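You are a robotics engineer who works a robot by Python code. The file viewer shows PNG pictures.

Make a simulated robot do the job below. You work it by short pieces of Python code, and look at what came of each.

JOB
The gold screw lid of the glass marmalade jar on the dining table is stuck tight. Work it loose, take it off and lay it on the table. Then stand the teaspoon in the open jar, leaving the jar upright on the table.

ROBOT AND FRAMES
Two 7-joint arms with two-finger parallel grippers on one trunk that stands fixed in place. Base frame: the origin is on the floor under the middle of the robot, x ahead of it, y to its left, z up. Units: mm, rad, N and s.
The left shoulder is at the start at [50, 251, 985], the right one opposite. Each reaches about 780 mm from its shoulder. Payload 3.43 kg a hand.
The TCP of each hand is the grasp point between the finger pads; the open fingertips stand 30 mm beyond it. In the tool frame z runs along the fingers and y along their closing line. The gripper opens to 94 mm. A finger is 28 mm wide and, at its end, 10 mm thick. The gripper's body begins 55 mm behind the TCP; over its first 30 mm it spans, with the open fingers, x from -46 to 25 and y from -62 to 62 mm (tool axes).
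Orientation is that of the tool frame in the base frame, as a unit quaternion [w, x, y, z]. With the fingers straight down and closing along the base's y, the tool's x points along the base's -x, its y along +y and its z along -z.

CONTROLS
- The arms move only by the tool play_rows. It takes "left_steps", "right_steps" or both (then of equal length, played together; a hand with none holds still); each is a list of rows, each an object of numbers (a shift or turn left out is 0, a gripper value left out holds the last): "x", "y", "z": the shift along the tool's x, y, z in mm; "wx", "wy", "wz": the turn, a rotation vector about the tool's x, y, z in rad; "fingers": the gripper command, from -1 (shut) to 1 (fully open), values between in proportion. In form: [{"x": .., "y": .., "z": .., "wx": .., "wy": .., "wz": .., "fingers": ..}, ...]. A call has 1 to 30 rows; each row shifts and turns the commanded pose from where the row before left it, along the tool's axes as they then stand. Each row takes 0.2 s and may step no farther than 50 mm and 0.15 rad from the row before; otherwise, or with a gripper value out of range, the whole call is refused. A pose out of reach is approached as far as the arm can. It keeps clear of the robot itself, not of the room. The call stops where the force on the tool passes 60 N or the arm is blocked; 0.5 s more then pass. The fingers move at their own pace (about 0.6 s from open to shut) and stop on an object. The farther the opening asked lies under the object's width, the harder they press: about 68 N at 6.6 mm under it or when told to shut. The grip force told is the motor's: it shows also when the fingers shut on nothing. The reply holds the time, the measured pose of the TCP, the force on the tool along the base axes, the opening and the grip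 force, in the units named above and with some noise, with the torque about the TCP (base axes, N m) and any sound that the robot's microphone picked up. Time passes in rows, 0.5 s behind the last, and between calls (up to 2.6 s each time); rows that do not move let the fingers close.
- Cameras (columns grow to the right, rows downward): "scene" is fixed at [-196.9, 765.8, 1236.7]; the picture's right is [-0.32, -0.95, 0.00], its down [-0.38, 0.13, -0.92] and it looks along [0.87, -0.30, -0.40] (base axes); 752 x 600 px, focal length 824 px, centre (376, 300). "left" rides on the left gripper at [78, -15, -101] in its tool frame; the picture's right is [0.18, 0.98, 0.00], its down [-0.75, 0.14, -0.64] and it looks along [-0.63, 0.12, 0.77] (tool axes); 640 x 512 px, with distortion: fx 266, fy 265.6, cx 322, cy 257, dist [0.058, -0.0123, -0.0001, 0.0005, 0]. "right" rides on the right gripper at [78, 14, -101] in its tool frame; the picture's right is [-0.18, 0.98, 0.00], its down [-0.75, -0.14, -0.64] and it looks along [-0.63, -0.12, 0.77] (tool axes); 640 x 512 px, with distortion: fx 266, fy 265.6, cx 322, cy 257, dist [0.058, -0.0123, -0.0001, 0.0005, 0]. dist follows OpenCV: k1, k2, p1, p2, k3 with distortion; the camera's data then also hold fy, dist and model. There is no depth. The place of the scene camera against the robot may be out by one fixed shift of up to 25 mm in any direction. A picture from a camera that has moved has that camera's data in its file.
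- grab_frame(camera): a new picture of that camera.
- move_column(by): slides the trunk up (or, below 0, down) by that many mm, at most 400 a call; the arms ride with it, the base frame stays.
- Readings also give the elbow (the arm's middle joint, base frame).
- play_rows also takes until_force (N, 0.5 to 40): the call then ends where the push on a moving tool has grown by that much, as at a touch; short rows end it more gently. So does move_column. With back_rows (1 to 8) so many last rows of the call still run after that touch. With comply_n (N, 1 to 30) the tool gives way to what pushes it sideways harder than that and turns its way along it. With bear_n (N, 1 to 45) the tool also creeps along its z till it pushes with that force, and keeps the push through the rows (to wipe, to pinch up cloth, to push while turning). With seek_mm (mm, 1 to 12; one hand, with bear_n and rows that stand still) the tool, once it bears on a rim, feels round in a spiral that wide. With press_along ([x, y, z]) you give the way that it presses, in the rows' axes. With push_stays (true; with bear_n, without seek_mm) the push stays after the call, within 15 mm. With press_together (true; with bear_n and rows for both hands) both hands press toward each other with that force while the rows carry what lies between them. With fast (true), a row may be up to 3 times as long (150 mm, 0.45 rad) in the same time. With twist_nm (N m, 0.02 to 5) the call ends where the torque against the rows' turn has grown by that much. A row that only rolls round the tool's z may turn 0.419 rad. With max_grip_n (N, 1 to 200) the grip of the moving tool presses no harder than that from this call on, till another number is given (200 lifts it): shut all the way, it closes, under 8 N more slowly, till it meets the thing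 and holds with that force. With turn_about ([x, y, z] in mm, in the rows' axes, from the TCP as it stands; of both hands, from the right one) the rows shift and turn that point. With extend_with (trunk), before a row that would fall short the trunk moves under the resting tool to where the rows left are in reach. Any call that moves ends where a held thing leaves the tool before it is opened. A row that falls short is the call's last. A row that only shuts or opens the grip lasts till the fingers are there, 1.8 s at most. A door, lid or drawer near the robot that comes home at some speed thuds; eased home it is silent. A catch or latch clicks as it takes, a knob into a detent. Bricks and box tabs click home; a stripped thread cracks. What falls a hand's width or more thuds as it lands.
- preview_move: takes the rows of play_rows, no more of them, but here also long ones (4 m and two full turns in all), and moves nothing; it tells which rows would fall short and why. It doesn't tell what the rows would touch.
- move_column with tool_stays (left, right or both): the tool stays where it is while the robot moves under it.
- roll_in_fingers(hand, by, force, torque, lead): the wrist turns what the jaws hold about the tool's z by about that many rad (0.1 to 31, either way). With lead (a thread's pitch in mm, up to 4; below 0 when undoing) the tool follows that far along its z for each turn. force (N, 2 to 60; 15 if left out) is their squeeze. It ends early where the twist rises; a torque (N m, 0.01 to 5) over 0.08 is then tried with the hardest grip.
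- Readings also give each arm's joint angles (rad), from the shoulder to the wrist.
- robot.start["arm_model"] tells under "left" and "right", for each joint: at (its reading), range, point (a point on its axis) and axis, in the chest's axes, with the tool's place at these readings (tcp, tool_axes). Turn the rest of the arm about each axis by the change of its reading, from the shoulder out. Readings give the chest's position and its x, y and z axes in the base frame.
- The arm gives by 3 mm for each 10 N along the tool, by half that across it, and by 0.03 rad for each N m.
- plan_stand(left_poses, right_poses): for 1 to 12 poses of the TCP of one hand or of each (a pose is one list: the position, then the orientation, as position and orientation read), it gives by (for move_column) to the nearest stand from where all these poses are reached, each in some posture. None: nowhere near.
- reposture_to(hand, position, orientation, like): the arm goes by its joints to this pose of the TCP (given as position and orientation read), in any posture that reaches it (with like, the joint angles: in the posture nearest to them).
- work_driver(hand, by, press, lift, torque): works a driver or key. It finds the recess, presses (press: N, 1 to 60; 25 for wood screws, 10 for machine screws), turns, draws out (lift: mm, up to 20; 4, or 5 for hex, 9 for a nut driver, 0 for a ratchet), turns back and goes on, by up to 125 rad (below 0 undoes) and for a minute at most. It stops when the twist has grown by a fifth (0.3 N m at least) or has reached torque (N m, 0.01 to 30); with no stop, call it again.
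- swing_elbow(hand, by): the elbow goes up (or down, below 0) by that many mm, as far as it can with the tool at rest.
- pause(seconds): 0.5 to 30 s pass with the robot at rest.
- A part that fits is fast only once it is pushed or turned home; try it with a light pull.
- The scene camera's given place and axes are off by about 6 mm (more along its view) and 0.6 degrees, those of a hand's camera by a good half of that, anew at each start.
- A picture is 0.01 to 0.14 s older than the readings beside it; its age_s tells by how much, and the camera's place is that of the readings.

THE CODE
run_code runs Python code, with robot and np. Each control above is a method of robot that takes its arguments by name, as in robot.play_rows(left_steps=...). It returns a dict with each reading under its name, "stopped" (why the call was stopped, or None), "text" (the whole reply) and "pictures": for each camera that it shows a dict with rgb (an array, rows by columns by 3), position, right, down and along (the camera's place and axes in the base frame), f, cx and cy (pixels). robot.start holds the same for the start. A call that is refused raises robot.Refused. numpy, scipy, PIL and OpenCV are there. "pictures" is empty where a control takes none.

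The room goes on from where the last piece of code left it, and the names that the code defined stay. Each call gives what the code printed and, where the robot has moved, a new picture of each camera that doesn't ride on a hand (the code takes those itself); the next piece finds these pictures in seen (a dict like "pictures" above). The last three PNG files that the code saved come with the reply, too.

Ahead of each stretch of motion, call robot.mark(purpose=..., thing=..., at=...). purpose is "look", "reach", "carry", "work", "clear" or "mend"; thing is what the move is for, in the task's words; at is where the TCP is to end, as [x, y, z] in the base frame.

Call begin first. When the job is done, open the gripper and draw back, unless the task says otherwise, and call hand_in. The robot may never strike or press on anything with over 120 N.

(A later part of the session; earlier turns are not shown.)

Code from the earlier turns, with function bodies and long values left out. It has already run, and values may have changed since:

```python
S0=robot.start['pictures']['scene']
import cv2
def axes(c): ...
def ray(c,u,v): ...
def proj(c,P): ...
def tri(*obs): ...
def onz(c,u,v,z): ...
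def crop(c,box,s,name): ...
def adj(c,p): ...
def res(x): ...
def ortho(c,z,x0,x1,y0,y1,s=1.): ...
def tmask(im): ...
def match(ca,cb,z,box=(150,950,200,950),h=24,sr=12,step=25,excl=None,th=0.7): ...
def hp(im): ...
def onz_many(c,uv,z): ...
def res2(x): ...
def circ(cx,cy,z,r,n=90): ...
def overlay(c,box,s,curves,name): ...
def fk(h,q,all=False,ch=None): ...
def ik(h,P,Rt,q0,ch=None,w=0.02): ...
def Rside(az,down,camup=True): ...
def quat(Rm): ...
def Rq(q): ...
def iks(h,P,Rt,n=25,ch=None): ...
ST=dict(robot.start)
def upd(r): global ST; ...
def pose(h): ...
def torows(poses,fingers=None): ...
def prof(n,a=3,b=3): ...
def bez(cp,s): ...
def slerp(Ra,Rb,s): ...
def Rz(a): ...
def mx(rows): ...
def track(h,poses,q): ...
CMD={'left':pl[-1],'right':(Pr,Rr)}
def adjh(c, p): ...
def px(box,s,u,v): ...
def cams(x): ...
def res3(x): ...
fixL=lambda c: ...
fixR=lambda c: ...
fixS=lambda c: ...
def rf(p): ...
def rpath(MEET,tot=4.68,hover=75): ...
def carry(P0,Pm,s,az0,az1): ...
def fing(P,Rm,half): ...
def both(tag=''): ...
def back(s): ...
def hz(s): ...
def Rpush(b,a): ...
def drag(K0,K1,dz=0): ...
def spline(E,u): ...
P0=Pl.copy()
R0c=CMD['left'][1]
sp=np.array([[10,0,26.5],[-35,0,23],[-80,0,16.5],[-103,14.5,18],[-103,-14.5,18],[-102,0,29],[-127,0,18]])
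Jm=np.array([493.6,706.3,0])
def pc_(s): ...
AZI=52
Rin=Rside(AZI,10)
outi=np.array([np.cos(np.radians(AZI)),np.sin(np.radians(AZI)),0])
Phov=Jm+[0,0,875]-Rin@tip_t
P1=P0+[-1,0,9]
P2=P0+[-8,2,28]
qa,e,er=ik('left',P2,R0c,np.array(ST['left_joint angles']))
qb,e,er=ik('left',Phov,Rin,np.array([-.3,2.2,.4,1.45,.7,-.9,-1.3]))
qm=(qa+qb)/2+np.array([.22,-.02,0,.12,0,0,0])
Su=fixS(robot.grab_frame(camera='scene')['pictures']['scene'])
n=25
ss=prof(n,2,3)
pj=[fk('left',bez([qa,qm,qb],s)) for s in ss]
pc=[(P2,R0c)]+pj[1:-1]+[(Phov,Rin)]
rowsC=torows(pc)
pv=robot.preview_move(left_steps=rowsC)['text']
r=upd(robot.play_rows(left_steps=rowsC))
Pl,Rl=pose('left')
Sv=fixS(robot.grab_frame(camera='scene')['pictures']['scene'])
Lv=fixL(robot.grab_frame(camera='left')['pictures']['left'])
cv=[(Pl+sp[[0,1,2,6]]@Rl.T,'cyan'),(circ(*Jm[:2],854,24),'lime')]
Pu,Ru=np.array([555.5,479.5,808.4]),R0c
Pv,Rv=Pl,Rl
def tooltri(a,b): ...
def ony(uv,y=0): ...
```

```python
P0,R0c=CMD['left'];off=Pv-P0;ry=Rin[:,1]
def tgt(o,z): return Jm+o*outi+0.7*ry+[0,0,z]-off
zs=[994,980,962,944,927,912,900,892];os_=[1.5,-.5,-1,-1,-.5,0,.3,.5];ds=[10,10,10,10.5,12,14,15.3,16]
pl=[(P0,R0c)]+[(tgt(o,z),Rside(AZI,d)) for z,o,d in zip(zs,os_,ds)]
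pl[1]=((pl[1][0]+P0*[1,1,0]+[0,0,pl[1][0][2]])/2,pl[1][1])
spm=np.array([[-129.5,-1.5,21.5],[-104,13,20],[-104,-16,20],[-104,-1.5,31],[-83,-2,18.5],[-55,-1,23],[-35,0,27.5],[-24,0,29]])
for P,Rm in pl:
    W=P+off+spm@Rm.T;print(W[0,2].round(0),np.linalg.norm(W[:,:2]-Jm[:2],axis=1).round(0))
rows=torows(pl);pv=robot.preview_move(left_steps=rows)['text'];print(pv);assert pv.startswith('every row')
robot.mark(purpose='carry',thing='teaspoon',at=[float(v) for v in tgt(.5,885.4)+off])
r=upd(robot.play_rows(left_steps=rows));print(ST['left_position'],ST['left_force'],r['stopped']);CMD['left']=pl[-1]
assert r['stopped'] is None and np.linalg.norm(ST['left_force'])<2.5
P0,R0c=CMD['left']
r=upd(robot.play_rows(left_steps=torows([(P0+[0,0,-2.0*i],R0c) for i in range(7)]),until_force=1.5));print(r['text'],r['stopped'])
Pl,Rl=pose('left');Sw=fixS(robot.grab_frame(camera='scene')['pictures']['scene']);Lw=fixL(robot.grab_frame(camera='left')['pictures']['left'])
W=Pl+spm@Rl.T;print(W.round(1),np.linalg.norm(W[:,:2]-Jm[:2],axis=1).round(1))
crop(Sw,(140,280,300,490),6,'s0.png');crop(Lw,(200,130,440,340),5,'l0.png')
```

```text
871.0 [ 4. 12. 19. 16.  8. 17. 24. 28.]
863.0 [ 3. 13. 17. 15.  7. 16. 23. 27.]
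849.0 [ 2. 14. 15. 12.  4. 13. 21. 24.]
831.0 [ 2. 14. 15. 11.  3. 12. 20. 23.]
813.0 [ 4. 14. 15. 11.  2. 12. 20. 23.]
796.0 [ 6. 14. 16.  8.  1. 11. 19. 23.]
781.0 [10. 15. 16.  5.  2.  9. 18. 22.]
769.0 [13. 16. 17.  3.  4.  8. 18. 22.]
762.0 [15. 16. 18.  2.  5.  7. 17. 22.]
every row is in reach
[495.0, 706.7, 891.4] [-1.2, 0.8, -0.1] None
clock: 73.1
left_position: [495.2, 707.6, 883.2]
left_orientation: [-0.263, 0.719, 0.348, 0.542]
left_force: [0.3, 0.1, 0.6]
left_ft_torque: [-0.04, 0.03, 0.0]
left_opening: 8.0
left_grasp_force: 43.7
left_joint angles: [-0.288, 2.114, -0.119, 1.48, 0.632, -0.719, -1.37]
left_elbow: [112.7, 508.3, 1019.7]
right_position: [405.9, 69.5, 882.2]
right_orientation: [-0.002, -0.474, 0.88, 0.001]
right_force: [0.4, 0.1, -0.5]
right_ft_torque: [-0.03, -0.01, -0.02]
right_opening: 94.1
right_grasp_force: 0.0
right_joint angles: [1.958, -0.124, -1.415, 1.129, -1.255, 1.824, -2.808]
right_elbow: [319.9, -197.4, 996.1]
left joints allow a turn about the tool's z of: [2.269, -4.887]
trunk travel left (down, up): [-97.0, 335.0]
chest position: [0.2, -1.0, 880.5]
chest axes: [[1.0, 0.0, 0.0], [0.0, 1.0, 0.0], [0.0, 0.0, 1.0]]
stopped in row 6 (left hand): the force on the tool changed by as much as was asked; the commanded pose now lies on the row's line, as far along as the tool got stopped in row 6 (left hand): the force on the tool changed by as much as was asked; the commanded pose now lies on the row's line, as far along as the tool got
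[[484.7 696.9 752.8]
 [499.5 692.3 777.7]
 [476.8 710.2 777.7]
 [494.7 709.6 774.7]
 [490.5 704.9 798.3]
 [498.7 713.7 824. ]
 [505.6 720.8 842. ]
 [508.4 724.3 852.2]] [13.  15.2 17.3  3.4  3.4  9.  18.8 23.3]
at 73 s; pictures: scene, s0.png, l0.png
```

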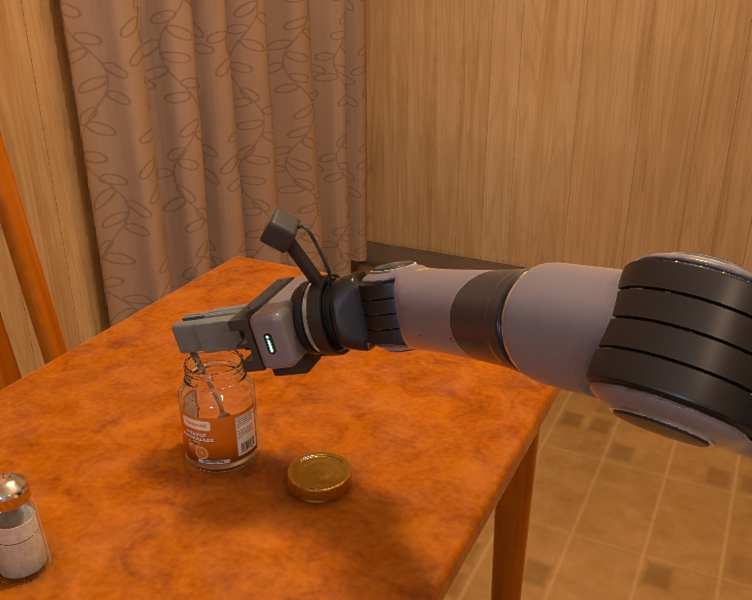

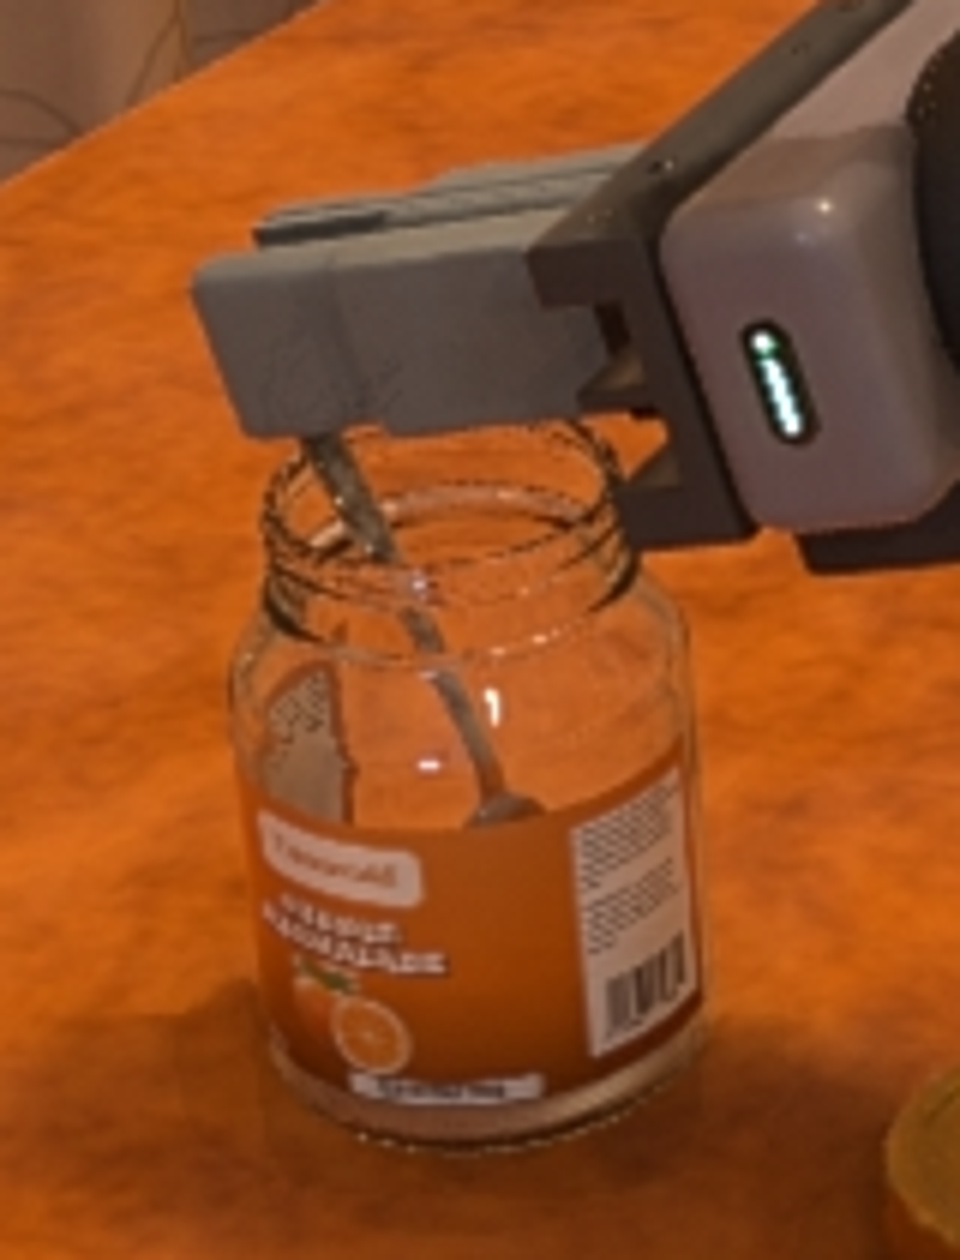

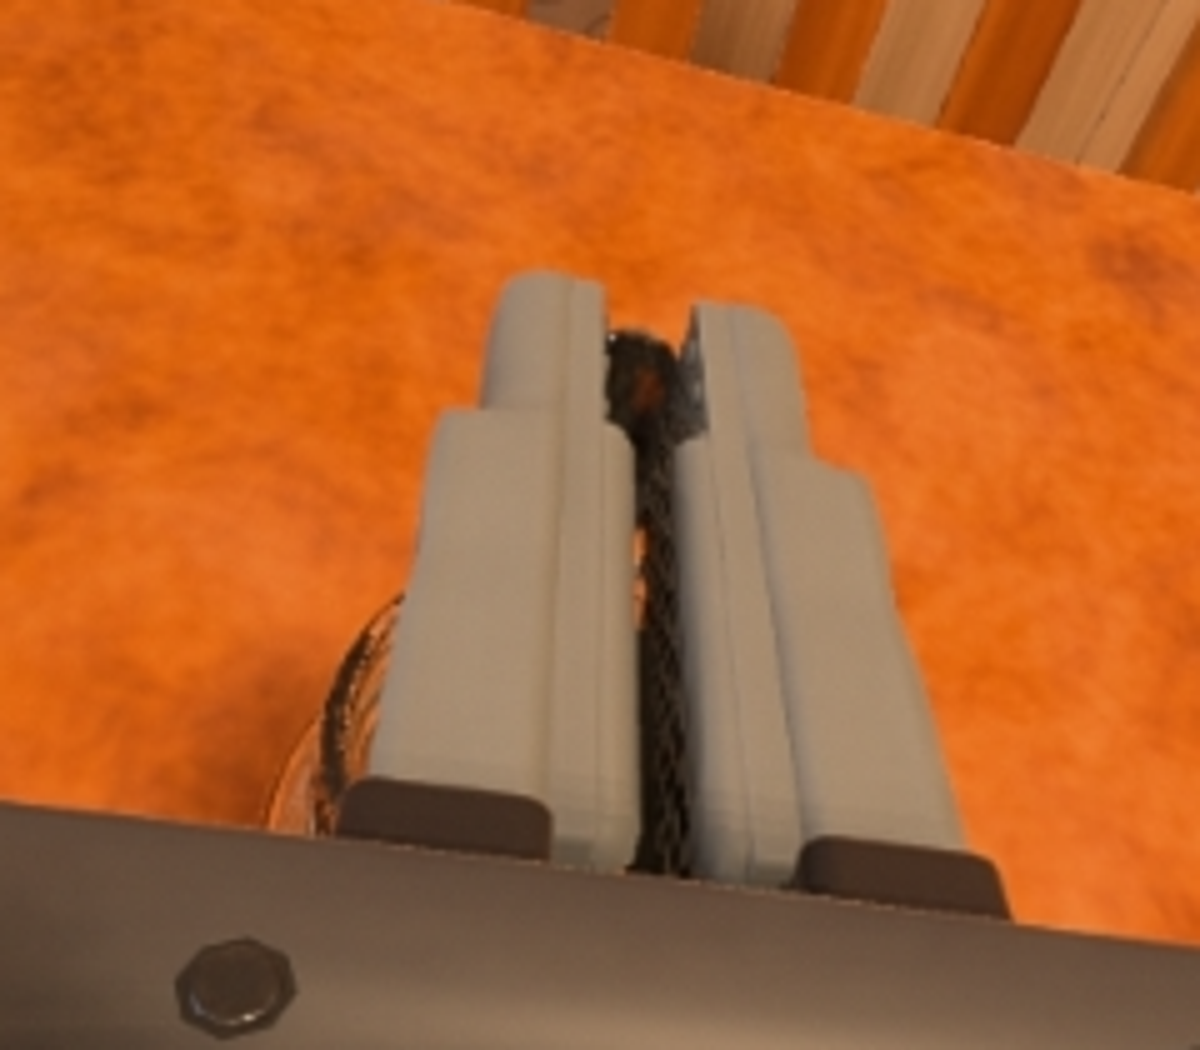

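```python
P0=Pl;R0c=CMD['left'][1];Pe=P0-125*outi+[0,0,85]
pl=[(bez([P0,P0-45*outi+[0,0,25],Pe],s),R0c) for s in prof(8,2,2)]
rows=[{'fingers':-0.2}]+torows(pl,fingers=[0,.3,.6,.9,1,1,1,1])
pv=robot.preview_move(left_steps=rows)['text'];print(pv);assert pv.startswith('every row')
robot.mark(purpose='clear',thing='teaspoon',at=[float(v) for v in Pe])
r=upd(robot.play_rows(left_steps=rows));print(r['text'],r['stopped'])
Sx=fixS(robot.grab_frame(camera='scene')['pictures']['scene']);Lx=fixL(robot.grab_frame(camera='left')['pictures']['left'])
crop(Sx,(140,290,380,520),5,'s0.png');crop(Lx,(0,0,640,512),2,'l0.png')
```

```text
every row is in reach
clock: 75.7
left_position: [417.7, 610.7, 968.8]
left_orientation: [-0.264, 0.717, 0.349, 0.542]
left_force: [-0.8, -0.7, 0.2]
left_ft_torque: [0.02, 0.03, -0.02]
left_opening: 93.9
left_grasp_force: 0.0
left_joint angles: [0.246, 2.299, -0.307, 1.951, 0.85, -0.965, -1.482]
left_elbow: [23.0, 475.4, 1071.0]
right_position: [405.9, 69.6, 882.3]
right_orientation: [-0.002, -0.474, 0.88, 0.001]
right_force: [0.2, 0.4, -0.6]
right_ft_torque: [0.02, -0.01, 0.01]
right_opening: 94.1
right_grasp_force: 0.0
right_joint angles: [1.96, -0.124, -1.415, 1.129, -1.255, 1.824, -2.808]
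right_elbow: [319.9, -197.4, 996.1]
left joints allow a turn about the tool's z of: [1.745, -5.061]
trunk travel left (down, up): [-97.0, 335.0]
chest position: [0.2, -1.1, 880.6]
chest axes: [[1.0, 0.0, 0.0], [0.0, 1.0, 0.0001], [0.0, -0.0001, 1.0]] None
at 76 s; pictures: scene, s0.png, l0.png
```

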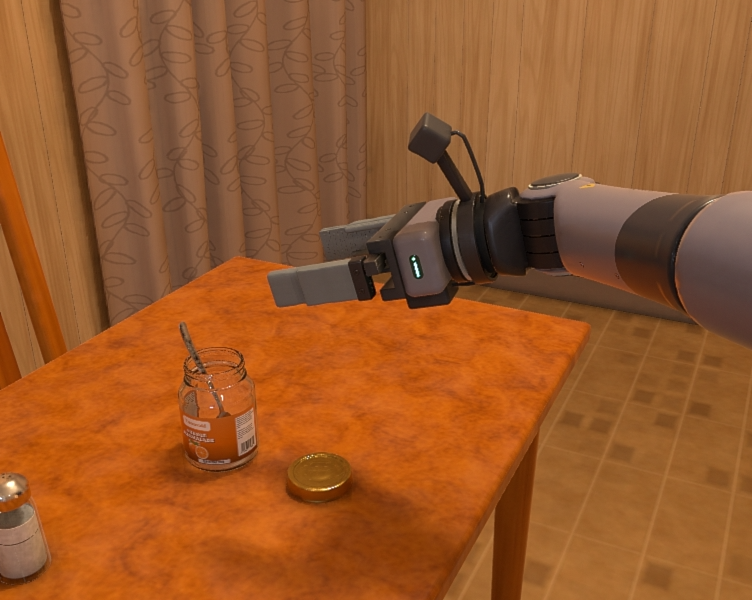

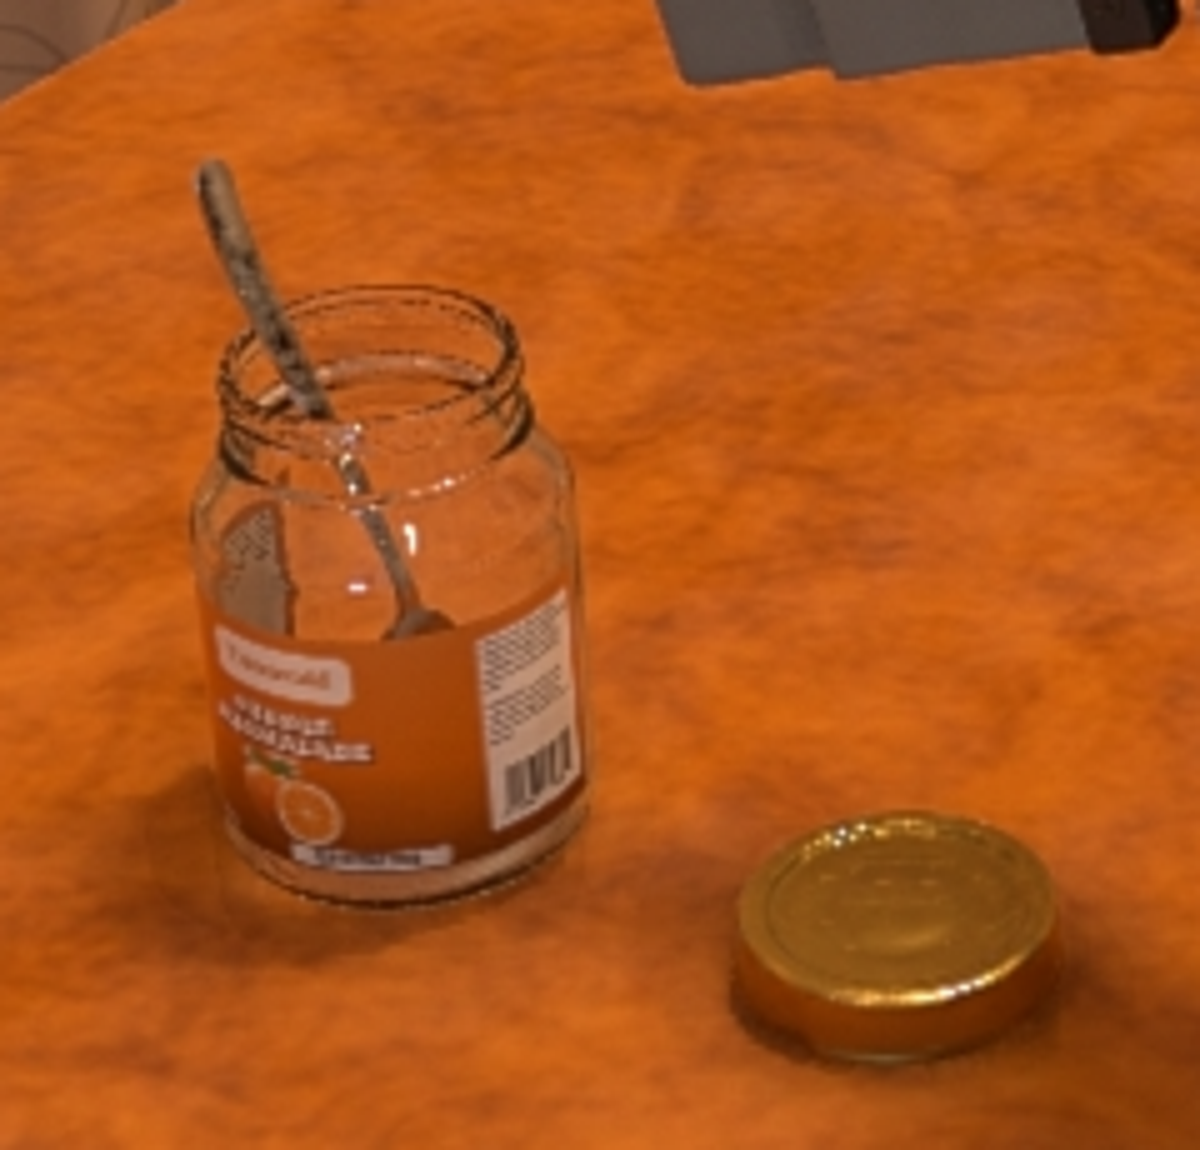

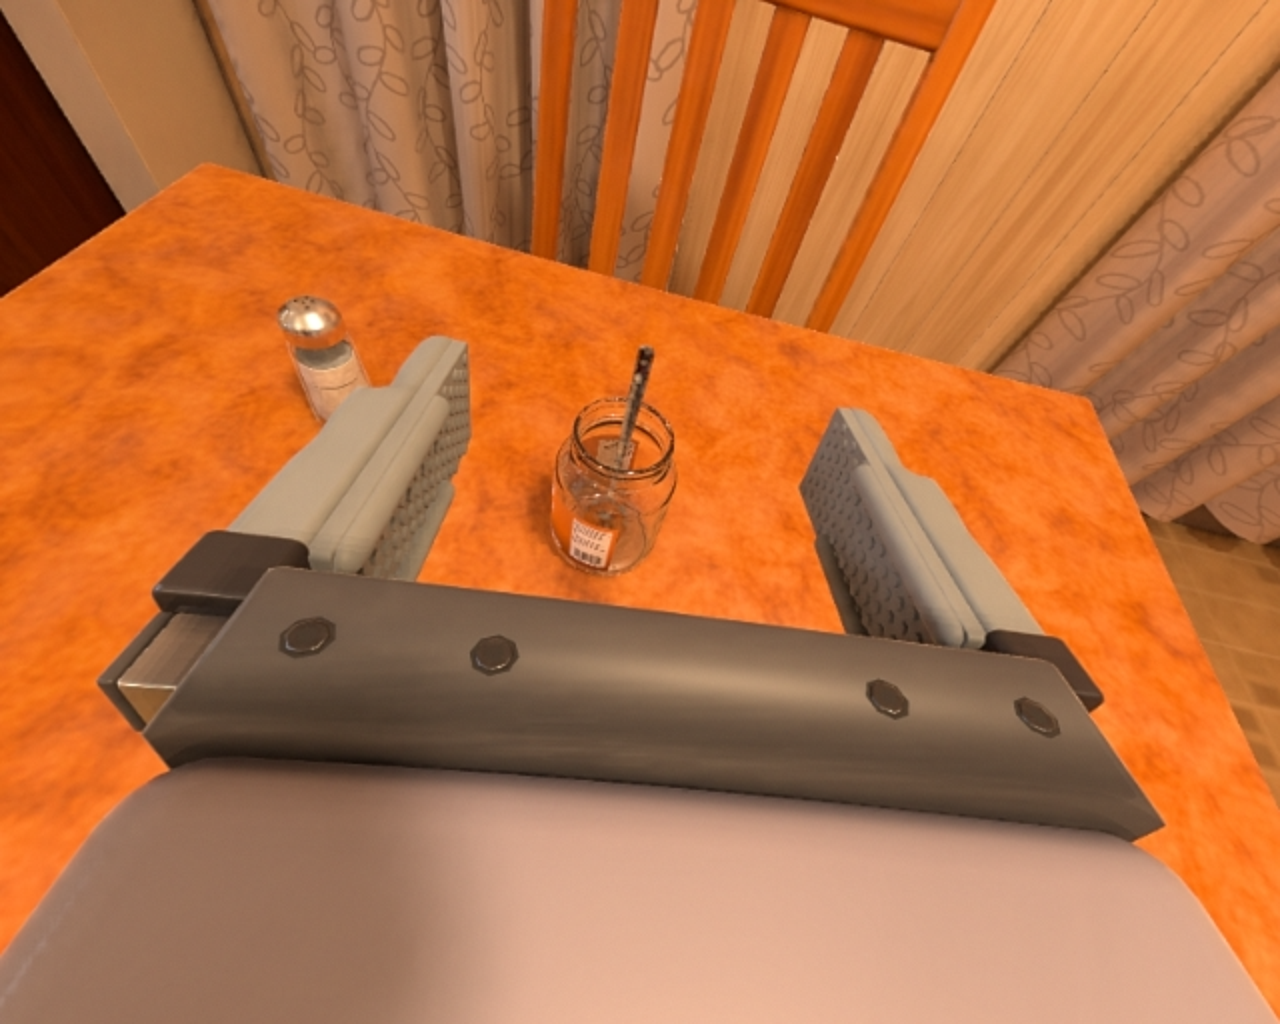

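```python
r=upd(robot.pause(seconds=2));print([l for l in r['text'].split('\n') if 'sound' in l or 'clock' in l])
Sy=robot.grab_frame(camera='scene')['pictures']['scene']
def sh(a,b,box):
    x0,y0,x1,y1=box;return np.round(cv2.phaseCorrelate(a['rgb'][y0:y1,x0:x1].mean(2).astype(np.float32),b['rgb'][y0:y1,x0:x1].mean(2).astype(np.float32))[0],2)
print('spoon',sh(Sx,Sy,(172,316,200,346)),'lid',sh(Sx,Sy,(280,445,360,510)),'jar vs start',sh(S0,Sy,(178,420,260,474)),'salt vs start',sh(S0,Sy,(0,468,56,586)))
```

```text
['clock: 77.7']
spoon [ 0.07 -0.21] lid [ 0.04 -0.01] jar vs start [0.72 0.01] salt vs start [0.03 0.05]
at 78 s; pictures: scene
```

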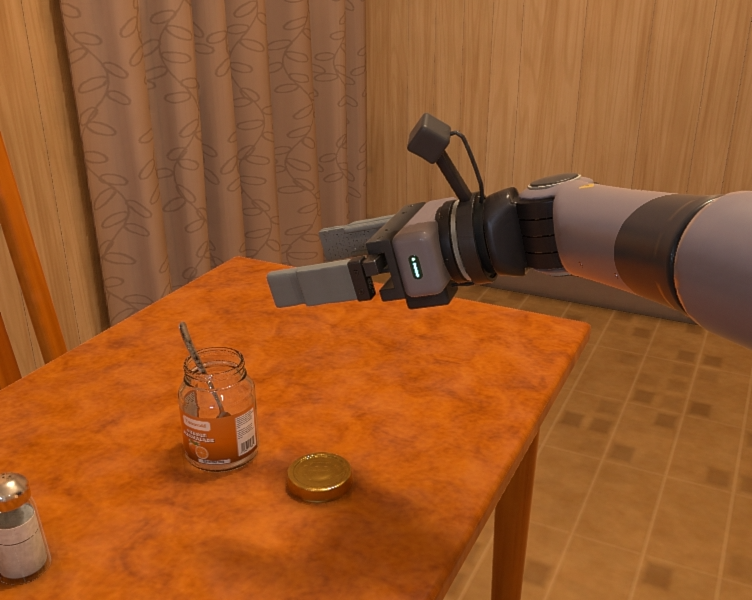

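Request:
hand_in()

```text
Handed in.
```

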